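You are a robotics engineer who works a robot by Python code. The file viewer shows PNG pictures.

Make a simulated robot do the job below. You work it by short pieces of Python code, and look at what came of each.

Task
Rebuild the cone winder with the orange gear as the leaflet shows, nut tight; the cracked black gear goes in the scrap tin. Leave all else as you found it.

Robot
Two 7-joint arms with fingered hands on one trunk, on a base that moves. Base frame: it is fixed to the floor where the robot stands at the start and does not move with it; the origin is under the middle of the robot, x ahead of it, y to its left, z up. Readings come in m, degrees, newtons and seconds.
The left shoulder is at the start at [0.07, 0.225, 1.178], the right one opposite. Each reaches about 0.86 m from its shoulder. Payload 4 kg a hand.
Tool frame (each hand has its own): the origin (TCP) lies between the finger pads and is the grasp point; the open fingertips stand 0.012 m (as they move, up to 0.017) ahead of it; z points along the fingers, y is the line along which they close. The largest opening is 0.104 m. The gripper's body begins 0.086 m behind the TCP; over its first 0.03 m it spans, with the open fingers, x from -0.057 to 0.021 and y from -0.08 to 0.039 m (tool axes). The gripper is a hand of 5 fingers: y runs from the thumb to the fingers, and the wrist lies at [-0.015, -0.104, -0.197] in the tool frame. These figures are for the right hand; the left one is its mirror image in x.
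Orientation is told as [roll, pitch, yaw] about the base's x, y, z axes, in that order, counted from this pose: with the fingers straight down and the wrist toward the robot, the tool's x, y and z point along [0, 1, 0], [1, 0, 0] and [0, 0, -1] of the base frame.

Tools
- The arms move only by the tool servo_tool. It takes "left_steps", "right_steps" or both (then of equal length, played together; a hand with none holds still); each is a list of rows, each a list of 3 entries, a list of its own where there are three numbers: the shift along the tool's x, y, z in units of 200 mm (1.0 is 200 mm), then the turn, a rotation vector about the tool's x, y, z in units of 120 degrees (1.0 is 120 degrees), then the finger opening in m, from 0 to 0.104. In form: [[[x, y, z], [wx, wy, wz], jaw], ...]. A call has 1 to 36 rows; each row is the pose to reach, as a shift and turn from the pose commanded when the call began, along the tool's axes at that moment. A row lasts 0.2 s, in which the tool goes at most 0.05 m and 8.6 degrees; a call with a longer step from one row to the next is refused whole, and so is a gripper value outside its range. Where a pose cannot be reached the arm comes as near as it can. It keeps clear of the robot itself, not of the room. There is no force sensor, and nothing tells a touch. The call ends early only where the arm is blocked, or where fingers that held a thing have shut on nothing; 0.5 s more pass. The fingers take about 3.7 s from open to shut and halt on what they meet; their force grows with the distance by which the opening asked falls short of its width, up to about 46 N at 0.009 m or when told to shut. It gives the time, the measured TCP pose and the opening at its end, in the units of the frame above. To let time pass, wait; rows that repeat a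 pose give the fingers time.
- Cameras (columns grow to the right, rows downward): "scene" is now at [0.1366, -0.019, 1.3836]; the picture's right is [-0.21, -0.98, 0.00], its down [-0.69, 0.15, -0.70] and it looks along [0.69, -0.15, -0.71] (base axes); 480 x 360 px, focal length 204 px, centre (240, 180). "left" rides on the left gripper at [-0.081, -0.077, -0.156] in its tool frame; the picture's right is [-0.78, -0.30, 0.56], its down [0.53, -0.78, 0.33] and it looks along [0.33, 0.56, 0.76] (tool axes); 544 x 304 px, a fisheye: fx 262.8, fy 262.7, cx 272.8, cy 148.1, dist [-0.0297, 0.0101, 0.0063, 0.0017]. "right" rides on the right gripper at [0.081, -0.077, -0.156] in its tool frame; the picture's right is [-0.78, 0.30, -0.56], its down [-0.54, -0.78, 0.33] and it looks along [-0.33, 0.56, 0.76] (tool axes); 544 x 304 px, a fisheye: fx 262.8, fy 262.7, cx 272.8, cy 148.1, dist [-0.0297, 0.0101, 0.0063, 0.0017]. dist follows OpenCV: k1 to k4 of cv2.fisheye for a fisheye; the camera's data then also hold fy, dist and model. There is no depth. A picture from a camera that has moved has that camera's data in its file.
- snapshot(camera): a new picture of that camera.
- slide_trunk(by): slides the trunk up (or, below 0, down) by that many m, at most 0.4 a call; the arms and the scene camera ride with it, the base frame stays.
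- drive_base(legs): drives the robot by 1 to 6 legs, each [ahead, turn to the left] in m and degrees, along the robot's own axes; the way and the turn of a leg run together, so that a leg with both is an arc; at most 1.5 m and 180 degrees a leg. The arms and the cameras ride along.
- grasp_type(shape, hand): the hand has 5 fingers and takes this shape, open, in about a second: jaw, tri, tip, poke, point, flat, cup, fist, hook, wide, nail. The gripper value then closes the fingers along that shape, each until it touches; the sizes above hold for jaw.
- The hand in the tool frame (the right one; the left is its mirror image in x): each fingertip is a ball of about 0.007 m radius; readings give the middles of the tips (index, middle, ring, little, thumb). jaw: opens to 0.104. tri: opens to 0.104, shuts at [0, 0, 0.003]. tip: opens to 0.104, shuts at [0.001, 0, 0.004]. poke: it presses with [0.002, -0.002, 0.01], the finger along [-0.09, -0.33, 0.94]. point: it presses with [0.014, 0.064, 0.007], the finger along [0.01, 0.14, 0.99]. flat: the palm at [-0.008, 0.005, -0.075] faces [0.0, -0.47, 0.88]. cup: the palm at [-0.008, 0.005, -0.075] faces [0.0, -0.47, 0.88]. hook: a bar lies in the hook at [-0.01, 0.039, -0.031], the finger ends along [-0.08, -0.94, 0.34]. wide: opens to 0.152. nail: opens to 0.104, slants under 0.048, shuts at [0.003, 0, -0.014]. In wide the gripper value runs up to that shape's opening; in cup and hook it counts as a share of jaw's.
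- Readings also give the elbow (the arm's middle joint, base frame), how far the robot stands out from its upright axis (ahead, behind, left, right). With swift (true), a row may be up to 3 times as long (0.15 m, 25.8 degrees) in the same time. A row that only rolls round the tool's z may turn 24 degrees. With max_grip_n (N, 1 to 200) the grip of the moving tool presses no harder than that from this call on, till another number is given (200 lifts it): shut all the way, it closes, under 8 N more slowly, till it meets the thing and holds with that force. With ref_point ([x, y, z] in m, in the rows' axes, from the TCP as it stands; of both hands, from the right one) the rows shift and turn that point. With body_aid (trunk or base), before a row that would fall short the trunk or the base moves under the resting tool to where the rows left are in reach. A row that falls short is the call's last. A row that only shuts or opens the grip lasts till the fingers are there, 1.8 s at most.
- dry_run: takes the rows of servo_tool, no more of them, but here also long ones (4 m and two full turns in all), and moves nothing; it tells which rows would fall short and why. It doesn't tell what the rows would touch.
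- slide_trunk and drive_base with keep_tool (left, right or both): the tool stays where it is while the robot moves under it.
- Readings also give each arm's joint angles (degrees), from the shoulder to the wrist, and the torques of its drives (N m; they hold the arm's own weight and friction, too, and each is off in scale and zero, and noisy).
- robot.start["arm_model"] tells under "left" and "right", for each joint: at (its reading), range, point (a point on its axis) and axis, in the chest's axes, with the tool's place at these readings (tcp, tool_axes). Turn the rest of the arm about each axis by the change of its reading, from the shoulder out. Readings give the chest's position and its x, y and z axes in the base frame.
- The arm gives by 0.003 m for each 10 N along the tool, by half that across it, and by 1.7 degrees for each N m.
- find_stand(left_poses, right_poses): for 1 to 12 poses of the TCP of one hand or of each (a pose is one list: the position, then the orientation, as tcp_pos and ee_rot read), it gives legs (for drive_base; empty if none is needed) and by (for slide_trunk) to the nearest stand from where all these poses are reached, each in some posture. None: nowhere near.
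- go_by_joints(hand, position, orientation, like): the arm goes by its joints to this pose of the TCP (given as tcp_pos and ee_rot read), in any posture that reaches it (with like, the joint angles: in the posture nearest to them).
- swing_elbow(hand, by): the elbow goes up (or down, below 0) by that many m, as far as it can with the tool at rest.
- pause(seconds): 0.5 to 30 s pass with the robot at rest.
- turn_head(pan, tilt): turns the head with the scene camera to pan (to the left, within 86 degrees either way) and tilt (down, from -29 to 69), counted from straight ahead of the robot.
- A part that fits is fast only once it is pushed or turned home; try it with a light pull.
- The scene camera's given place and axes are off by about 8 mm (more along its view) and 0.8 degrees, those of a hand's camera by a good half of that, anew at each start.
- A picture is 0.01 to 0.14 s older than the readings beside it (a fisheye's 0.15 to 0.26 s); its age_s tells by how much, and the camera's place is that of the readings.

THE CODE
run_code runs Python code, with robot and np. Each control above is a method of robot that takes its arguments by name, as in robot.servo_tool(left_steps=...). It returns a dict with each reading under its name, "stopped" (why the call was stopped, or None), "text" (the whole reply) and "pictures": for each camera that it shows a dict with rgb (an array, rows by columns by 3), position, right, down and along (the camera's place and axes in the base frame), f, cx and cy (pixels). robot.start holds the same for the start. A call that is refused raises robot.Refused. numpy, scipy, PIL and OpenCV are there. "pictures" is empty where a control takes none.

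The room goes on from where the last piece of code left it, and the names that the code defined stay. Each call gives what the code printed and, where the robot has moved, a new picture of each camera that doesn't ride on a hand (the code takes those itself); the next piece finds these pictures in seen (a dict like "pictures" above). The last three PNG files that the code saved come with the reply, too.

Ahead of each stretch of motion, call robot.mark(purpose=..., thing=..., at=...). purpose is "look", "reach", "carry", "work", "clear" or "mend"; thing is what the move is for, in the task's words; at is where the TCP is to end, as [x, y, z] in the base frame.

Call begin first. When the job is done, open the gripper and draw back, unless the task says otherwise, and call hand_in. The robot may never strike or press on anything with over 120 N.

Request:
begin()

```text
The code runs in /workdir/runs/start0.
clock: 0.0
left_tcp_pos: [0.5771, 0.0981, 1.1046]
left_ee_rot: [0.0, 0.1, 0.1]
left_width: 0.1037
left_shape: jaw
left_fingertips: [[-0.0056, 0.0575, 0.0035], [0.0114, 0.0592, 0.0037], [0.028, 0.0603, 0.0002], [0.043, 0.0573, -0.0197], [-0.0013, -0.0587, 0.0024]]
left_joint angles: [83.7, 28.4, -59.2, 101.6, 54.2, -102.2, 58.9]
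left_joint torques: [17.19, -0.49, 7.23, 2.41, -0.74, 0.69, 0.11]
left_elbow: [0.3696, 0.3684, 1.153]
right_tcp_pos: [0.4546, -0.3112, 1.0465]
right_ee_rot: [0.1, 0.0, 0.0]
right_width: 0.1035
right_shape: jaw
right_fingertips: [[0.0056, 0.0577, 0.0032], [-0.0108, 0.0591, 0.0038], [-0.028, 0.0595, -0.0005], [-0.043, 0.0574, -0.0185], [0.0005, -0.059, 0.0018]]
right_joint angles: [-10.5, 118.6, 11.5, 130.3, 78.8, -47.8, 59.7]
right_joint torques: [6.95, 8.94, 5.94, -4.05, -0.51, 0.47, 0.02]
right_elbow: [0.1181, -0.5129, 1.3338]
trunk travel left (down, up): [-0.673, 0.267]
robot x, y, heading: [0.0003, 0.0008, -0.1]
stands out: [0.653, 0.27, 0.442, 0.594]
chest position: [0.0003, -0.0008, 1.1776]
chest axes: [[1.0, 0.0, -0.0002], [0.0, 1.0, 0.0001], [0.0002, -0.0001, 1.0]]
head pan, tilt: [-12.3, 45.3]
at 0 s; pictures: scene
```

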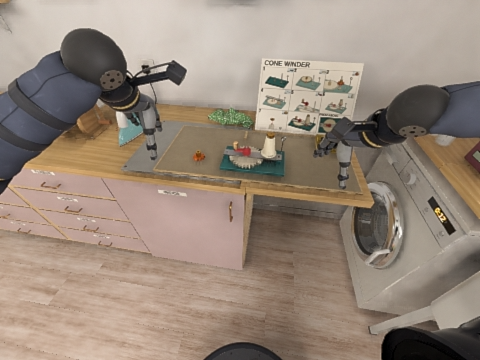

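```python
from PIL import Image
import cv2, json
def save(p,name,scale=1,crop=None):
    a=p['rgb'] if isinstance(p,dict) else p
    if crop: a=a[crop[1]:crop[3],crop[0]:crop[2]]
    im=Image.fromarray(np.asarray(a).astype(np.uint8))
    if scale!=1: im=im.resize((int(im.width*scale),int(im.height*scale)),Image.LANCZOS)
    im.save(name)
print(robot.start.keys())
print(robot.start['arm_model'])
P={}
for c in ['scene','left','right']:
    r=robot.snapshot(camera=c)
    P[c]=r['pictures'][c]
    print({k:v for k,v in P[c].items() if k!='rgb'})
save(P['scene'],'s.png',5,(140,40,400,220))
save(P['left'],'l.png',2.5)
save(P['right'],'r.png',2.5)
print([m for m in dir(robot) if not m.startswith('_')])
```

```text
dict_keys(['stopped', 'text', 'clock', 'left_tcp_pos', 'left_ee_rot', 'left_width', 'left_shape', 'left_fingertips', 'left_joint angles', 'left_joint torques', 'left_elbow', 'right_tcp_pos', 'right_ee_rot', 'right_width', 'right_shape', 'right_fingertips', 'right_joint angles', 'right_joint torques', 'right_elbow', 'trunk travel left (down, up)', 'robot x, y, heading', 'stands out', 'chest position', 'chest axes', 'head pan, tilt', 'pictures', 'arm_model'])
{'left': {'at': [83.68, 28.38, -59.24, 101.61, 54.15, -102.23, 58.88], 'range': [[-66.0, 170.0], [-23.0, 147.0], [-147.0, 147.0], [2.0, 144.0], [-164.0, 164.0], [-115.0, 115.0], [-172.0, 172.0]], 'point': [[0.0698, 0.1551, 0.0001], [0.0698, 0.2251, 0.0001], [0.1564, 0.2722, -0.0095], [0.3676, 0.3668, -0.0226], [0.4141, 0.2902, 0.0244], [0.4724, 0.1139, 0.1242], [0.5055, 0.1139, 0.0802]], 'axis': [[0.0, -1.0, 0.0001], [0.1099, 0.0001, 0.9939], [-0.8745, -0.4753, 0.0967], [0.1472, -0.4501, -0.8808], [-0.2768, 0.8362, -0.4735], [-0.6835, -0.5177, -0.5146], [-0.6015, 0.0, 0.7989]], 'slides': [False, False, False, False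, False, False, False], 'tcp': [0.5768, 0.0989, -0.0731], 'tool_axes': [[-0.0007, 1.0, -0.0005], [1.0, 0.0007, -0.0004], [-0.0004, -0.0005, -1.0]]}, 'right': {'at': [-10.55, 118.59, 11.47, 130.31, 78.77, -47.85, 59.66], 'range': [[-66.0, 170.0], [-23.0, 147.0], [-147.0, 147.0], [2.0, 144.0], [-164.0, 164.0], [-115.0, 115.0], [-172.0, 172.0]], 'point': [[0.0698, -0.1549, 0.0001], [0.0698, -0.2249, 0.0001], [0.0785, -0.3118, 0.0467], [0.1186, -0.5127, 0.1552], [0.2025, -0.4614, 0.1315], [0.3506, -0.3263, 0.0661], [0.3837, -0.3263, 0.0222]], 'axis': [[0.0, -1.0, 0.0001], [-0.9831, 0.0, 0.1829], [0.0875, -0.878, 0.4706], [-0.0381, 0.4691, 0.8823], [0.7025, 0.6405, -0.3102], [0.6897, -0.505, 0.5189], [0.6017, 0.001, -0.7987]], 'slides': [False, False, False, False, False, False, False], 'tcp': [0.455, -0.3111, -0.1311], 'tool_axes': [[-0.0006, 1.0, 0.0007], [1.0, 0.0006, -0.0002], [-0.0002, 0.0007, -1.0]]}}
{'position': array([ 0.1366, -0.019 ,  1.3836]), 'right': array([-0.213, -0.977,  0.   ]), 'down': array([-0.694 ,  0.1514, -0.7039]), 'along': array([ 0.6877, -0.1499, -0.7103]), 'f': 203.6, 'cx': 240.0, 'cy': 180.0, 'age_s': 0.032}
{'position': array([0.4984, 0.0175, 1.2604]), 'right': array([-0.2946, -0.7766, -0.5569]), 'down': array([-0.7786,  0.5329, -0.3313]), 'along': array([ 0.5541,  0.336 , -0.7617]), 'f': 262.8, 'cx': 272.8, 'cy': 148.1, 'fy': 262.7, 'dist': array([-0.0297,  0.0101,  0.0063,  0.0017]), 'model': 'fisheye', 'age_s': 0.189}
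{'position': array([ 0.3785, -0.2302,  1.2003]), 'right': array([ 0.2975, -0.7764,  0.5556]), 'down': array([-0.7768, -0.5352, -0.3319]), 'along': array([ 0.5551, -0.3329, -0.7623]), 'f': 262.8, 'cx': 272.8, 'cy': 148.1, 'fy': 262.7, 'dist': array([-0.0297,  0.0101,  0.0063,  0.0017]), 'model': 'fisheye', 'age_s': 0.213}
['Refused', 'start']
at 0 s; pictures: s.png, l.png, r.png
```

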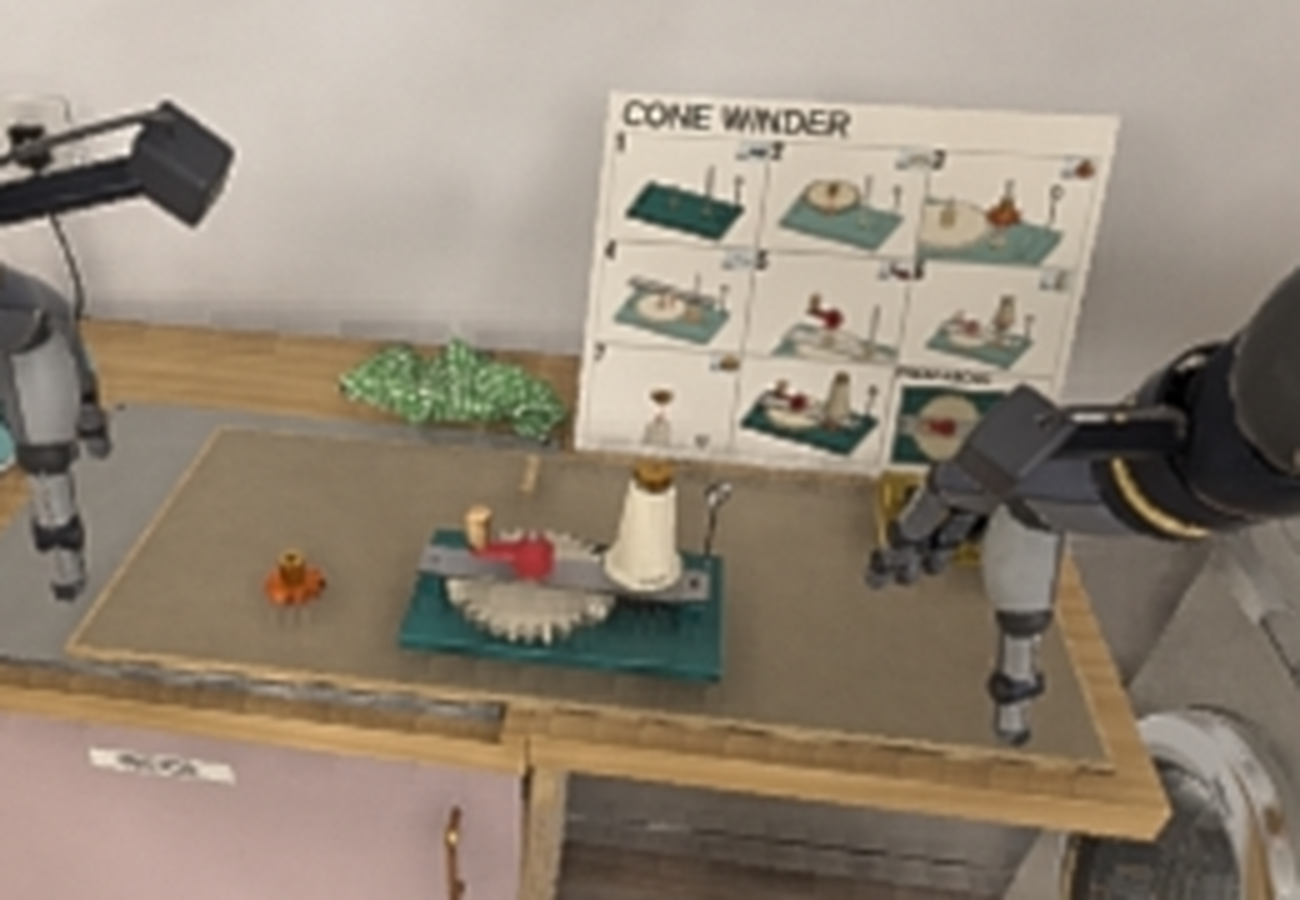

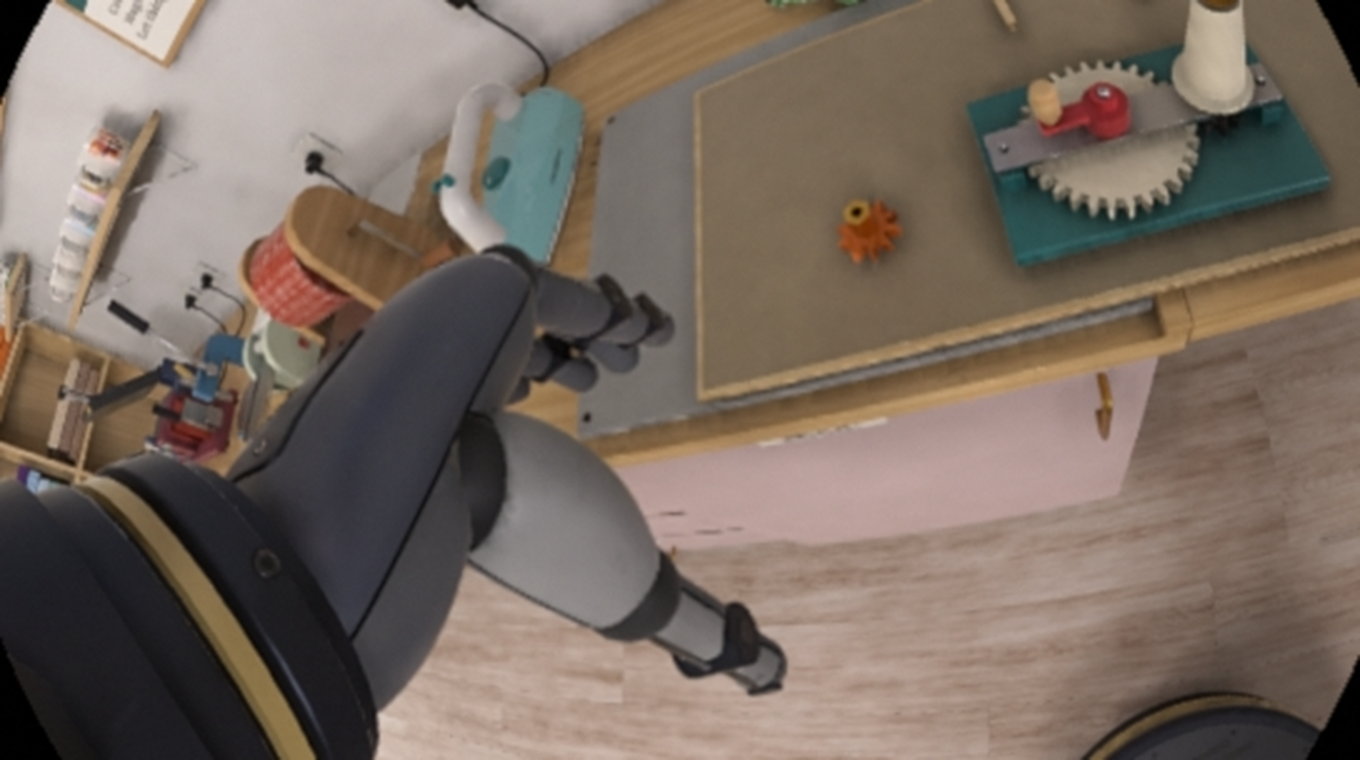

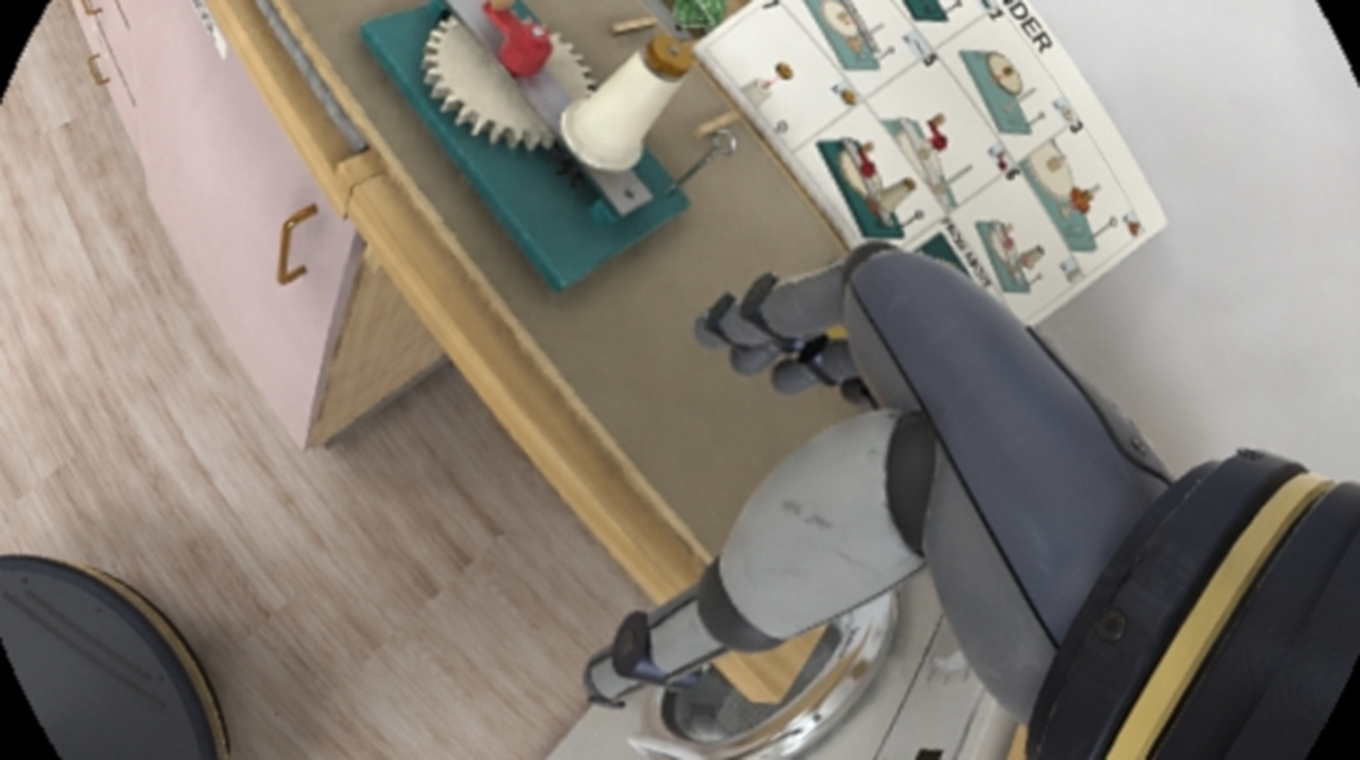

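```python
save(P['left'],'l.png',7,(320,0,544,130))
save(P['right'],'r.png',8,(130,0,310,130))
save(P['right'],'s.png',7,(270,0,480,140))
```

```text
at 0 s; pictures: l.png, r.png, s.png
```

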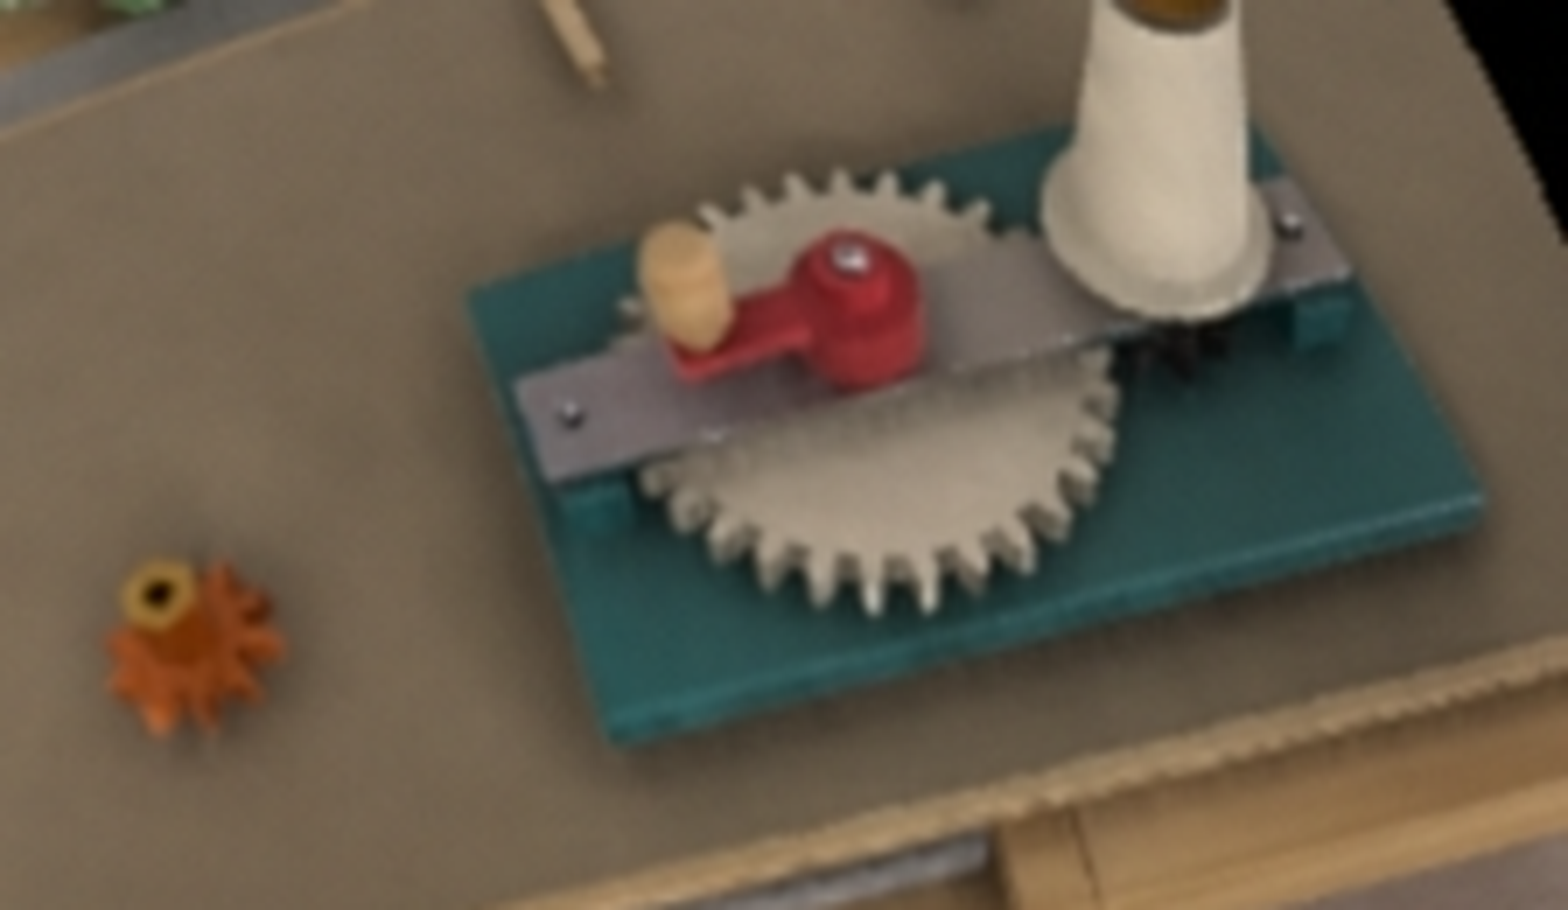

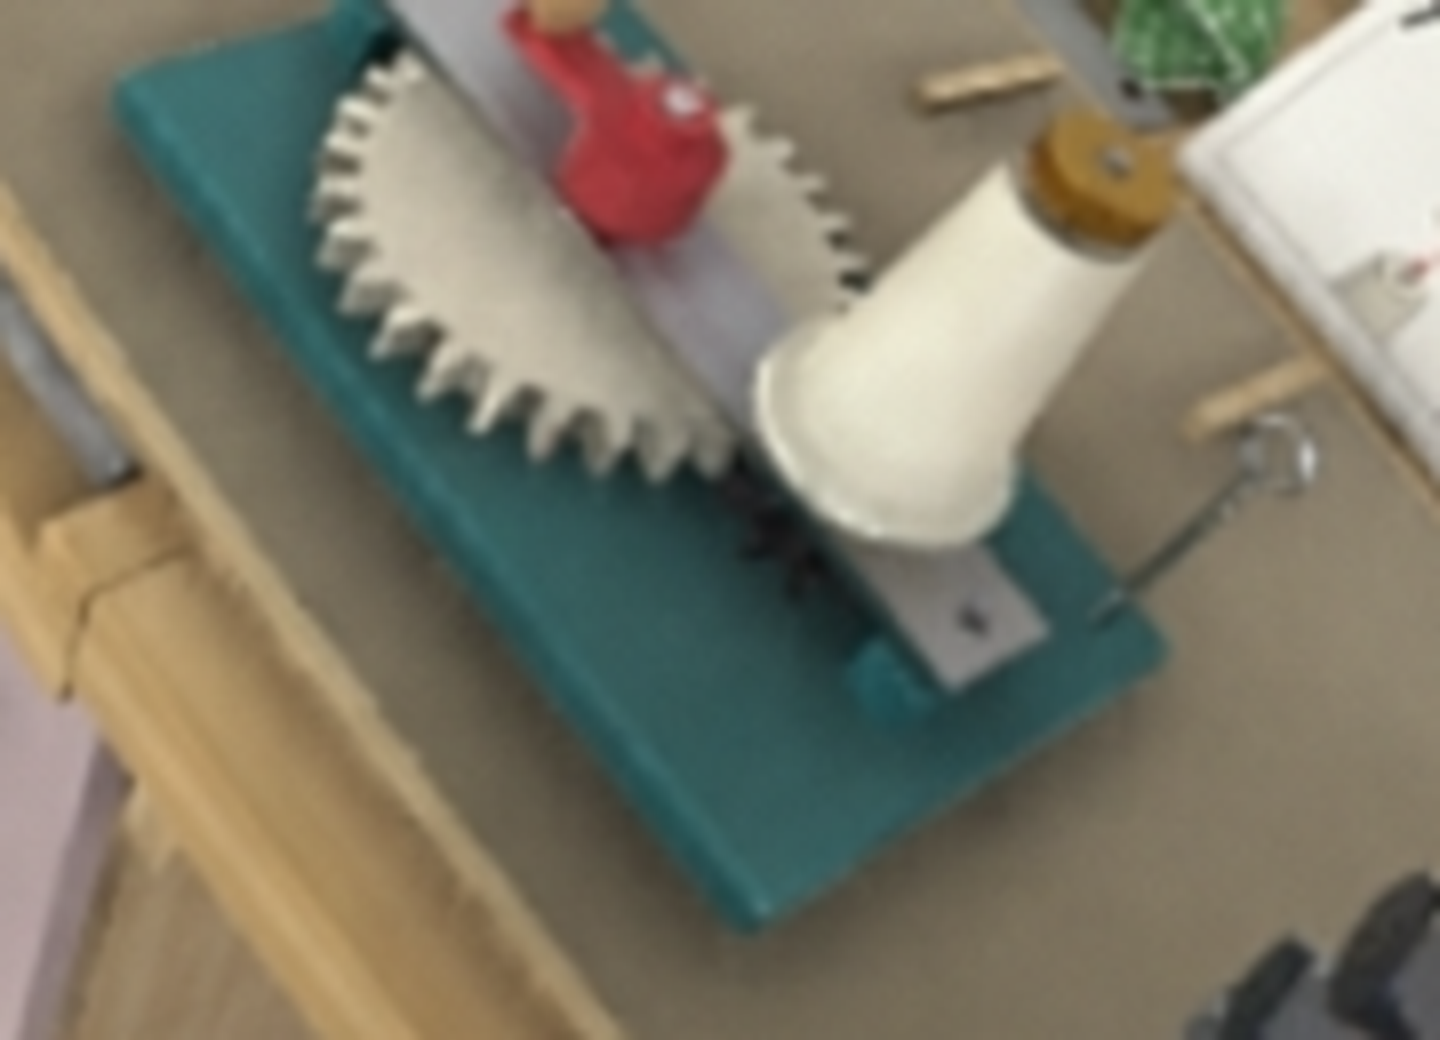

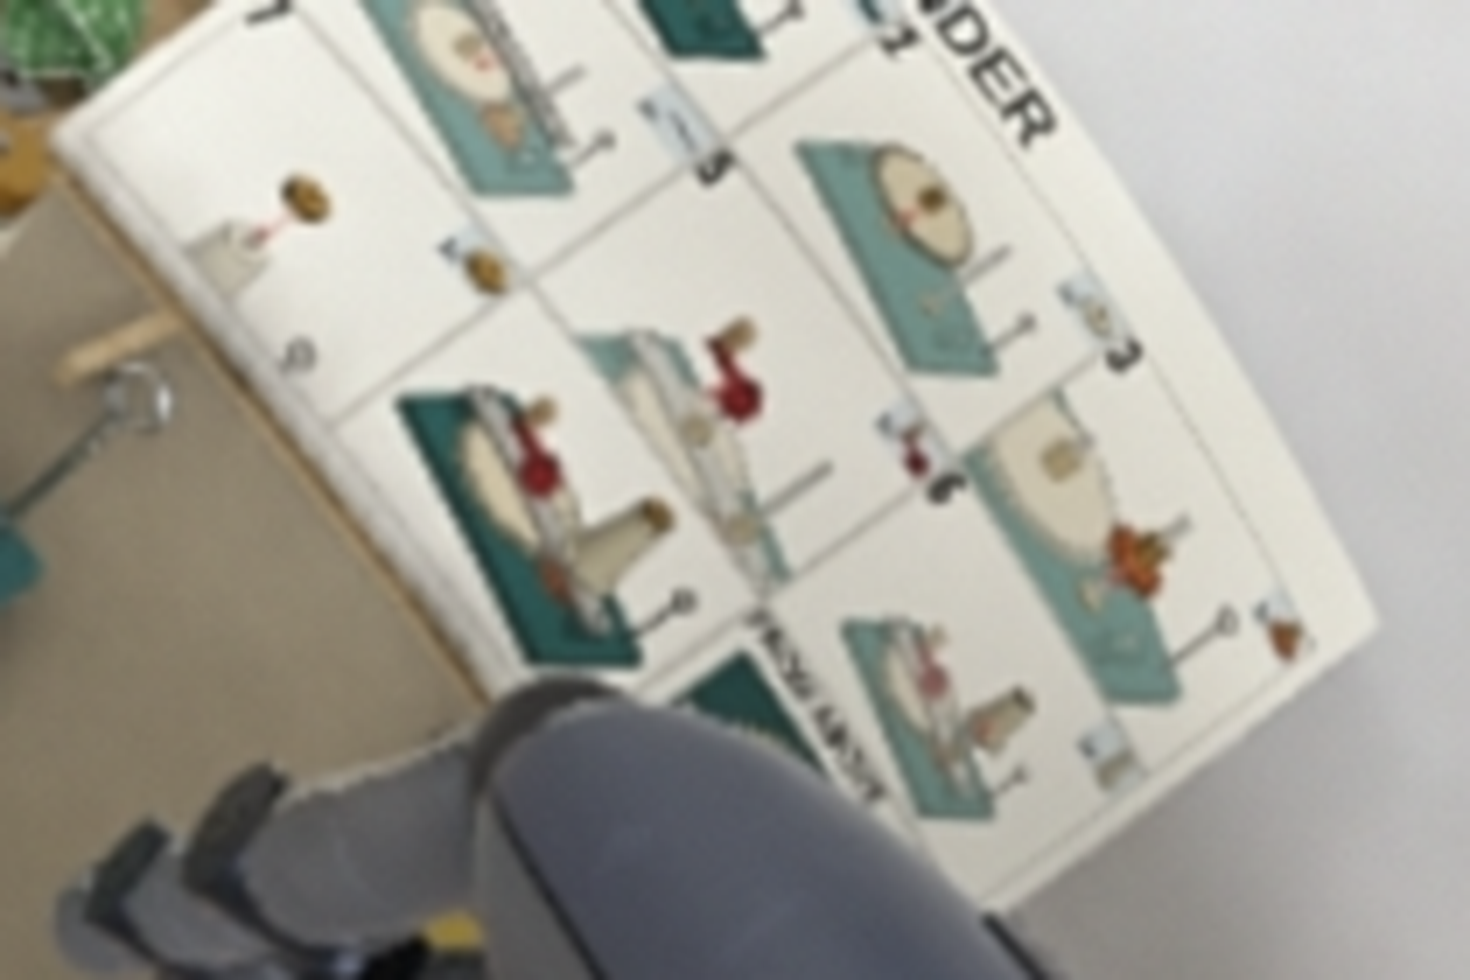

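```python
from scipy.spatial.transform import Rotation as Rot
from scipy.optimize import least_squares
np.set_printoptions(precision=4,suppress=True,linewidth=150)
def camR(p): 
    M=np.array([p['right'],p['down'],p['along']]).T
    u,s,vt=np.linalg.svd(M); return u@vt
def ray(p,u,v):
    x=(u-p['cx'])/p['f']; y=(v-p['cy'])/p.get('fy',p['f'])
    if p.get('model')=='fisheye':
        k=p['dist']; td=np.hypot(x,y); t=td
        for i in range(20): t=td/(1+k[0]*t**2+k[1]*t**4+k[2]*t**6+k[3]*t**8)
        d=np.array([x/max(td,1e-9)*np.sin(t),y/max(td,1e-9)*np.sin(t),np.cos(t)])
    else:
        d=np.array([x,y,1.]); d/=np.linalg.norm(d)
    return np.array(p['position'],float),camR(p)@d
def proj(p,X):
    X=np.asarray(X,float); q=(X-p['position'])@camR(p)
    if p.get('model')=='fisheye':
        r=np.hypot(q[...,0],q[...,1]); t=np.arctan2(r,q[...,2]); k=p['dist']
        td=t*(1+k[0]*t**2+k[1]*t**4+k[2]*t**6+k[3]*t**8); s=td/np.maximum(r,1e-12)
    else: s=1/q[...,2]
    return np.stack([p['cx']+p['f']*q[...,0]*s,p['cy']+p.get('fy',p['f'])*q[...,1]*s],-1)
def tri(obs):
    A=np.zeros((3,3));b=np.zeros(3)
    for p,u,v in obs:
        o,d=ray(p,u,v);M=np.eye(3)-np.outer(d,d);A+=M;b+=M@o
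    X=np.linalg.solve(A,b)
    return X,[np.round(proj(p,X)-[u,v],1) for p,u,v in obs]
def onz(p,u,v,z):
    o,d=ray(p,u,v); return o+d*(z-o[2])/d[2]
def px(x,y,s,c): return ((x+.5)/s-.5+c[0],(y+.5)/s-.5+c[1])
L=lambda x,y:(P['left'],)+px(x,y,7,(320,0))
R=lambda x,y:(P['right'],)+px(x,y,8,(130,0))
S=lambda x,y:(P['scene'],)+px(x,y,5,(140,40))
pts={'crank top':[L(849,258),R(682,99)],
'pinR':[L(1291,220),R(978,615),S(694,580)],
'base FL':[L(612,718),R(120,84),S(401,632)],
'base FR':[L(1483,493),R(765,912),S(721,670)],
'bridge FR':[L(1352,267),R(953,688)],
'bridge BR':[L(1292,175),R(1048,630)],
'stick1':[L(598,75),R(920,92),S(526,490)],
'nut':[R(1117,160),S(654,465)],
'orange':[L(158,594),S(291,556)],
'knob':[L(678,250),S(478,512)],
'eye':[R(1280,455),S(718,494)],
}
for k,v in pts.items(): print(k,*tri(v))
q=robot.snapshot(camera='left')['pictures']['left']
print(np.abs(q['rgb'].astype(int)-P['left']['rgb']).mean())
```

```text
crank top [ 0.7262 -0.1654  0.9387] [array([0. , 0.3]), array([ 0.3, -0.2])]
pinR [ 0.6821 -0.2797  0.9139] [array([0.7, 0.1]), array([ 1.8, -0.5]), array([-0.7,  0.6])]
base FL [ 0.6907 -0.0618  0.8942] [array([ 1.9, -0.1]), array([ 2.2, -1.9]), array([-0.9,  1.1])]
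base FR [ 0.6101 -0.2768  0.8898] [array([ 1., -0.]), array([ 1.9, -0.7]), array([-0.8,  0.7])]
bridge FR [ 0.6649 -0.2824  0.909 ] [array([0.1, 1. ]), array([ 0.9, -0.5])]
bridge BR [ 0.6933 -0.2932  0.9099] [array([0.1, 0.8]), array([ 0.7, -0.3])]
stick1 [ 0.8694 -0.1959  0.8819] [array([ 1. , -0.4]), array([ 1.4, -0.2]), array([-0.9,  0.6])]
nut [ 0.6848 -0.2412  1.0149] [array([ 1. , -0.9]), array([-0. ,  0.6])]
orange [0.7812 0.0082 0.9105] [array([ 1.3, -1.3]), array([-0.8,  0.2])]
knob [ 0.7448 -0.1321  0.9537] [array([ 0.4, -1.3]), array([-0.4,  0.4])]
eye [ 0.7105 -0.3032  0.9681] [array([ 0.4, -0.4]), array([0. , 0.2])]
0.816126080366357
at 0 s; pictures: none, as the robot has not moved
```

```python
def snap(c,n=6):
    acc=None
    for i in range(n):
        r=robot.snapshot(camera=c); p=r['pictures'][c]
        acc=p['rgb'].astype(float) if acc is None else acc+p['rgb']
    p=dict(p); p['rgb']=acc/n; p['cam']=c; p['rd']={k:v for k,v in r.items() if k not in('pictures','text')}
    return p
def save(p,name,scale=1,crop=None,gain=1,sharp=0.6,marks=None):
    a=np.asarray(p['rgb'] if isinstance(p,dict) else p,np.float32)
    if sharp: a=a+sharp*(a-cv2.GaussianBlur(a,(0,0),1.0))*1.5
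    c=crop or (0,0,a.shape[1],a.shape[0])
    a=a[c[1]:c[3],c[0]:c[2]]
    a=cv2.resize(a,None,fx=scale,fy=scale,interpolation=cv2.INTER_CUBIC)
    a=np.ascontiguousarray(np.clip(a*gain,0,255).astype(np.uint8))
    if marks is not None:
        for u,v in np.asarray(marks).reshape(-1,2):
            cv2.circle(a,(int(round((u-c[0]+.5)*scale-.5)),int(round((v-c[1]+.5)*scale-.5))),2,(0,255,0),-1)
    Image.fromarray(a).save(name)
import time
t=time.time()
for c in P: P[c]=snap(c,10)
print(time.time()-t,P['left']['rd'])
cor=[tri([(P['right'],)+px(55,135,7,(270,0)),S(577,446)]),tri([(P['right'],)+px(1378,628,7,(270,0)),S(1120,116)])]
print(cor)
BL=cor[0][0];TR=cor[1][0]
e1=np.array([-0.35,-0.937,0]);e1/=np.linalg.norm(e1)
W=(TR-BL)@e1; e2=TR-BL-W*e1;H=np.linalg.norm(e2);e2/=H;print(W,H,e2)
def rect(p,O,e1,e2,W,H,res):
    xs=np.arange(0,W,res);ys=np.arange(0,H,res)
    X=O+xs[None,:,None]*e1+ys[:,None,None]*e2
    uv=proj(p,X).astype(np.float32)
    a=p['rgb'].astype(np.float32);a=a+0.9*(a-cv2.GaussianBlur(a,(0,0),1.0))
    return np.clip(cv2.remap(a,uv[...,0],uv[...,1],cv2.INTER_CUBIC),0,255)
save(rect(P['right'],BL+e2*(H+.01)-.01*e1,e1,-e2,W+.02,H+.02,0.0003),'r.png',sharp=0)
save(rect(P['scene'],BL+e2*(H+.01)-.01*e1,e1,-e2,W+.02,H+.02,0.0003),'s.png',sharp=0)
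save(P['left'],'l.png',7,(320,0,544,130),1.2)
```

```text
11.744357824325562 {'stopped': None, 'taken': ''}
[(array([ 0.9338, -0.2638,  0.8788]), [array([ 0.7, -0.6]), array([-0. ,  0.5])]), (array([ 0.9516, -0.7247,  1.1241]), [array([0.1, 0.1]), array([-0.1, -0. ])])]
0.4256028340188608 0.3030366900175402 [ 0.5501 -0.2055  0.8094]
at 0 s; pictures: r.png, s.png, l.png
```

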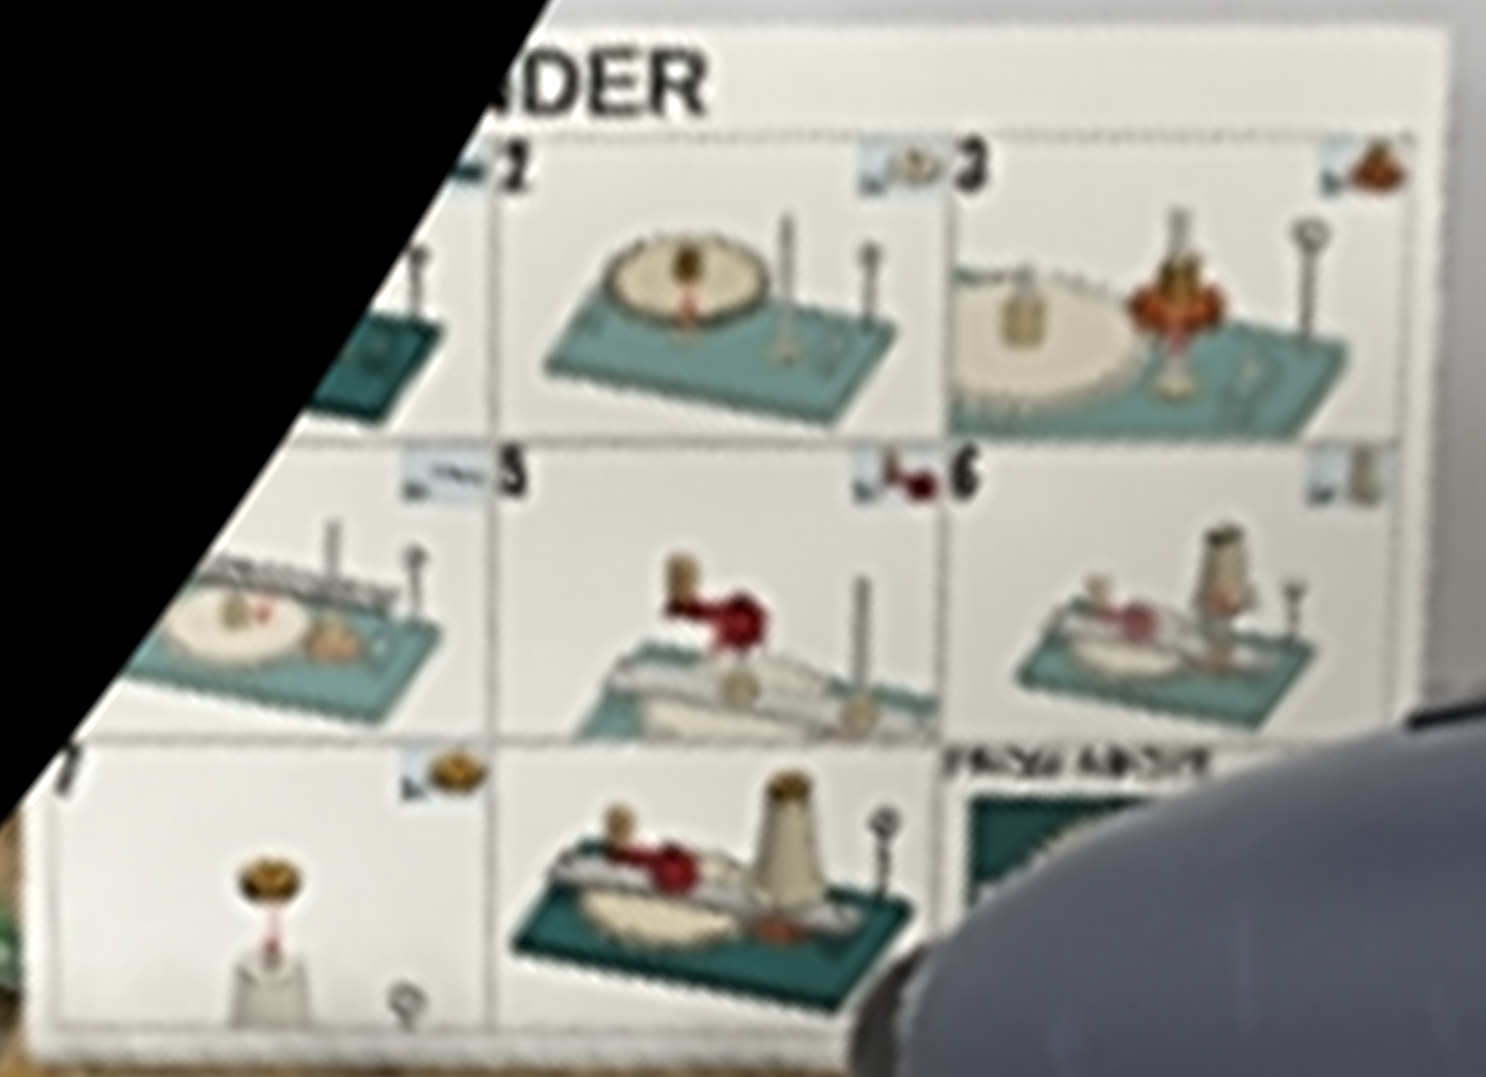

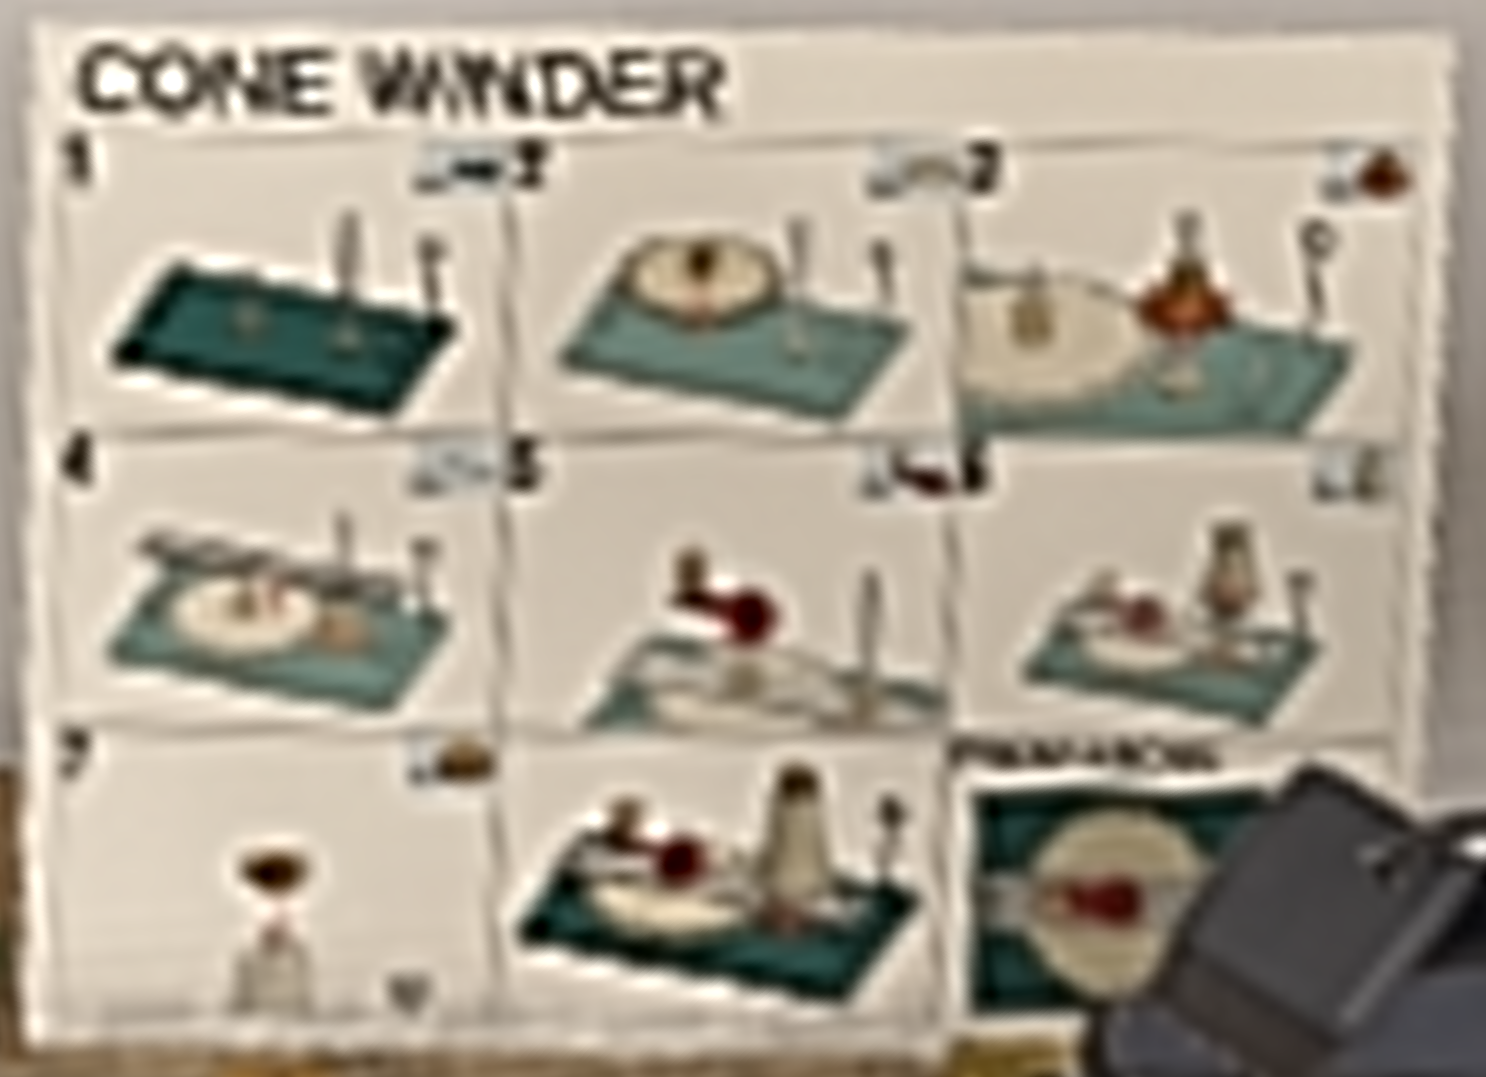

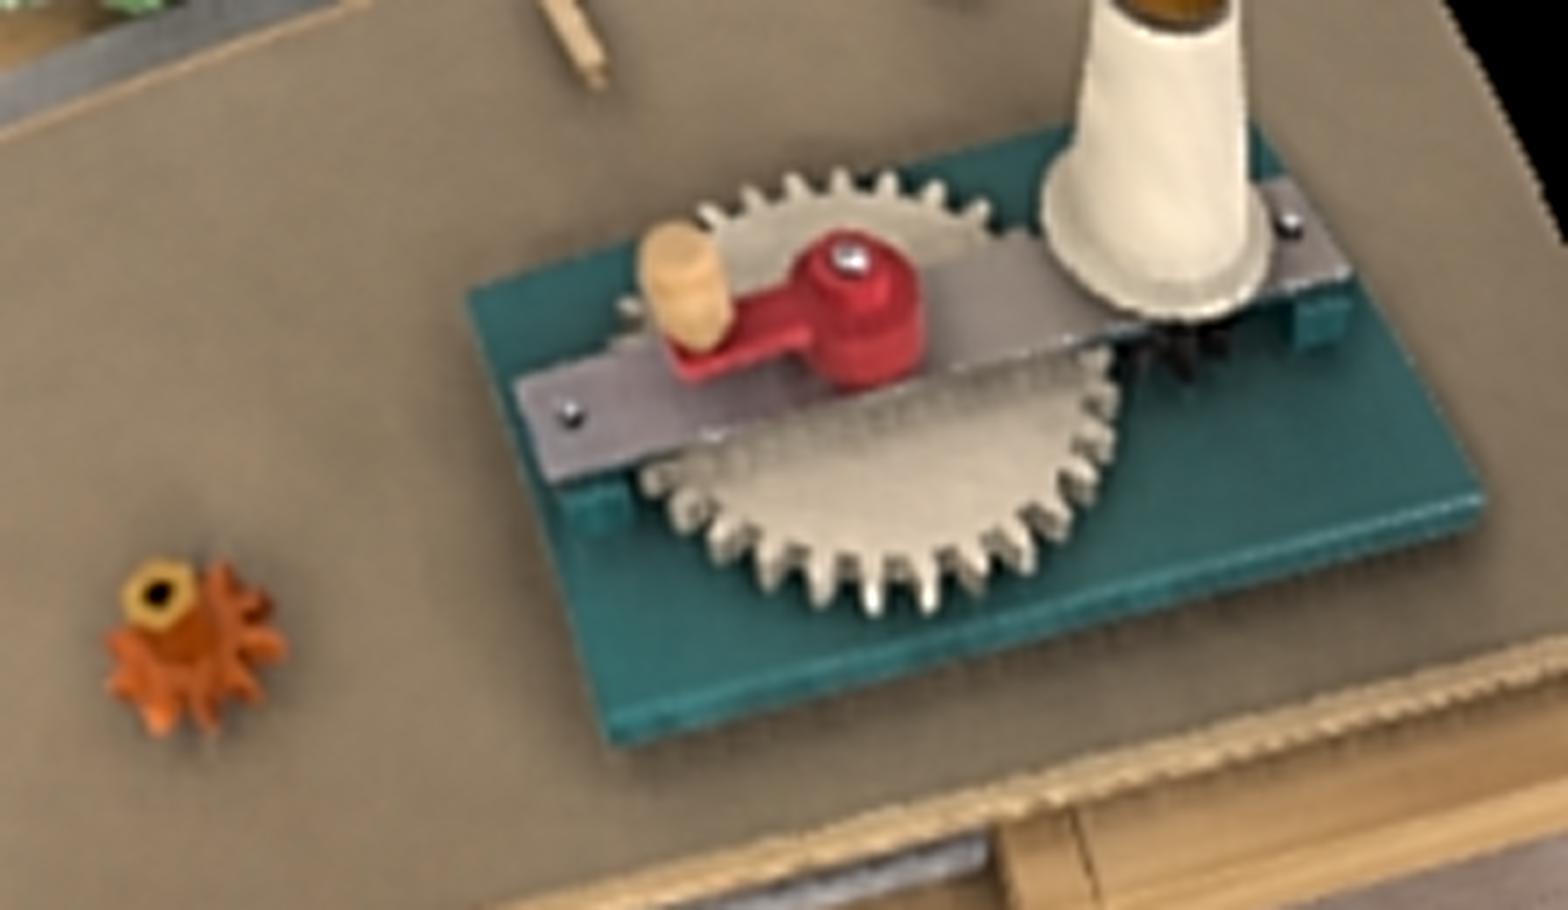

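```python
R0=np.array([[0,1,0],[1,0,0],[0,0,-1.]]).T
def rpy2R(rpy): return Rot.from_euler('xyz',rpy,degrees=True).as_matrix()@R0
def R2rpy(Rm): return Rot.from_matrix(Rm@R0.T).as_euler('xyz',degrees=True)
ST={k:v for k,v in robot.start.items()}
CMD={'left':[np.array([0.5771,0.0981,1.1046]),rpy2R([0,0,0]),0.104],'right':[np.array([0.4546,-0.3112,1.0465]),rpy2R([0,0,0]),0.104]}
def torows(h,poses,base=None):
    p0,Q0=(base or CMD[h])[:2]
    return [[list(map(float,Q0.T@(np.array(p)-p0)/0.2)),list(map(float,Rot.from_matrix(Q0.T@Q).as_rotvec(degrees=True)/120)),float(w)] for p,Q,w in poses]
nut=np.array([0.692,-0.243,1.012])
for sg in (1,-1):
    ps=[(nut+[0,0,.05],rpy2R([0,0,0]),.05),(nut,rpy2R([0,0,0]),.05)]+[(nut,rpy2R([0,0,sg*a]),.05) for a in range(10,171,10)]
    r=robot.dry_run(right_steps=torows('right',ps)); print(r['text']);print(r.keys())
print(robot.find_stand(right_poses=[list(nut)+[0,0,a] for a in (-70,-30,30,70,110)]+[[0.783,0.008,0.905,0,0,0]],left_poses=[[0.726,-0.165,0.93,0,0,-20],[0.71,-0.2,1.05,0,0,-20]])['text'])
```

```text
right hand would fall short: row 8, 9, 10, 11, 12, 13, 14, 15, 16, 17, 18, 19 (row 8: joint 1, 2 at its end (1 is at the shoulder); short by 0.002 m and 11.0 degrees; no clear posture reaches the last pose from here; it does with the base 0.2 m ahead and 0.0 to the left; with body_aid the robot looks for a place from which the rows are in reach)
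right fingertips at the last pose, as now bent (base frame): [[0.634, -0.239, 1.009], [0.636, -0.222, 1.008], [0.639, -0.205, 1.012], [0.644, -0.191, 1.031], [0.751, -0.253, 1.01]]
dict_keys(['stopped', 'text', 'right hand would fall short', 'right fingertips at the last pose, as now bent (base frame)', 'pictures'])
right hand would fall short: row 5, 6, 7, 8, 9, 10, 11, 12, 13, 14, 15, 16, 17, 18, 19 (row 5: joint 1, 2 at its end (1 is at the shoulder); short by 0.002 m and 10.0 degrees; no clear posture reaches the last pose from here; it does with the base 0.2 m ahead and 0.0 to the left; with body_aid the robot looks for a place from which the rows are in reach)
right fingertips at the last pose, as now bent (base frame): [[0.636, -0.259, 1.009], [0.632, -0.242, 1.008], [0.63, -0.226, 1.012], [0.629, -0.21, 1.031], [0.751, -0.233, 1.01]]
dict_keys(['stopped', 'text', 'right hand would fall short', 'right fingertips at the last pose, as now bent (base frame)', 'pictures'])
legs: [[0.225, 0.0]]
by: 0.0
at 0 s; pictures: scene
```

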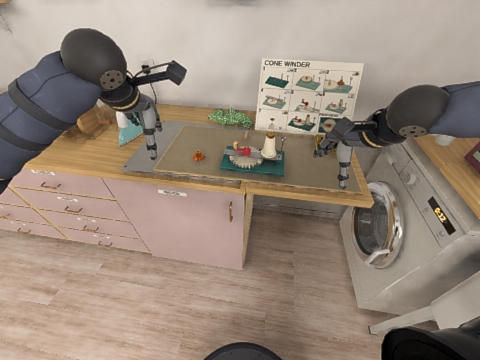

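```python
AM=robot.start['arm_model']
def rodr(a,t):
    K=np.array([[0,-a[2],a[1]],[a[2],0,-a[0]],[-a[1],a[0],0]]);return np.eye(3)+np.sin(t)*K+(1-np.cos(t))*K@K
def fk(h,q,full=False):
    m=AM[h];Rm=np.eye(3);t=np.zeros(3);ax=[];pt=[]
    for i in range(7):
        a=np.array(m['axis'][i]);a=a/np.linalg.norm(a);p=np.array(m['point'][i])
        ax.append(Rm@a);pt.append(Rm@p+t)
        Ri=rodr(a,np.radians(q[i]-m['at'][i])); t=Rm@(p-Ri@p)+t;Rm=Rm@Ri
    T=Rm@np.array(m['tcp'])+t;Q=Rm@np.array(m['tool_axes']).T
    return (T,Q,np.array(ax),np.array(pt)) if full else (T,Q)
def ik(h,p,Q,q0,it=60):
    q=np.array(q0,float);rg=np.array(AM[h]['range']);lo=rg[:,0]+4;hi=rg[:,1]-4
    for i in range(it):
        T,Qc,ax,pt=fk(h,q,True)
        e=np.r_[p-T,0.3*Rot.from_matrix(Q@Qc.T).as_rotvec()]
        if np.linalg.norm(e)<3e-4: return q,True
        J=np.r_[np.cross(ax,T-pt).T,0.3*ax.T]
        for k in range(3):
            dq=np.degrees(J.T@np.linalg.solve(J@J.T+1e-4*np.eye(6),e))
            bad=((q<=lo+1e-6)&(dq<0))|((q>=hi-1e-6)&(dq>0))
            if not bad.any():break
            J[:,bad]=0
        dq*=min(1,15/max(np.abs(dq).max(),1e-9));q=np.clip(q+dq,lo,hi)
    return q,False
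def yawrange(h,p):
    q0,ok=ik(h,p,rpy2R([0,0,0]),AM[h]['at'])
    if not ok: return None
    out=[]
    for sg in(-1,1):
        q=q0;a=0
        while a<180:
            q,ok=ik(h,p,rpy2R([0,0,sg*(a+10)]),q,25)
            if not ok:break
            a+=10
        out.append(sg*a)
    return out
print(yawrange('right',nut-[0,0,1.178]))
for dz in(-0.166,-0.26,-0.36):
  print('dz',dz)
  for x in(.45,.5,.55,.6):
    print(x,[yawrange('right',np.array([x,y,dz])) for y in(-.25,-.15,-.05,0.05)])
zt=0.872
for n,(u,v) in dict(edgeL=(140,176),edgeM=(246,188),edgeR=(373,202),matFL=(154,170),matFR=(362,193),matBL=(184,126),tin=(320,150)).items(): print(n,onz(P['scene'],u,v,zt))
for n,(u,v) in dict(cabfoot=(243,269),cabfootL=(153,256),wash=(340,226),washF=(358,307),chair=(370,331)).items(): print(n,onz(P['scene'],u,v,0))
save(P['scene'],'s.png',3)
```

```text
None
dz -0.166
0.45 [[-90, 180], [-20, 130], None, None]
0.5 [[-70, 140], [-20, 110], None, None]
0.55 [[-60, 110], [-10, 90], None, None]
0.6 [[-40, 80], None, None, None]
dz -0.26
0.45 [[-60, 140], [0, 110], None, None]
0.5 [[-40, 110], None, None, None]
0.55 [[-30, 70], None, None, None]
0.6 [[-10, 50], None, None, None]
dz -0.36
0.45 [None, None, None, None]
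0.5 [None, None, None, None]
0.55 [None, None, None, None]
0.6 [None, None, None, None]
edgeL [0.7287 0.2212 0.872 ]
edgeM [ 0.5901 -0.1388  0.872 ]
edgeR [ 0.4447 -0.5211  0.872 ]
matFL [0.7512 0.1743 0.872 ]
matFR [ 0.486  -0.5106  0.872 ]
matBL [1.0456 0.0579 0.872 ]
tin [ 0.7323 -0.488   0.872 ]
cabfoot [ 0.6547 -0.1524  0.    ]
cabfootL [0.8756 0.4418 0.    ]
wash [ 0.8151 -0.9669  0.    ]
washF [ 0.2947 -0.7675  0.    ]
chair [ 0.1781 -0.7617  0.    ]
at 0 s; pictures: s.png
```

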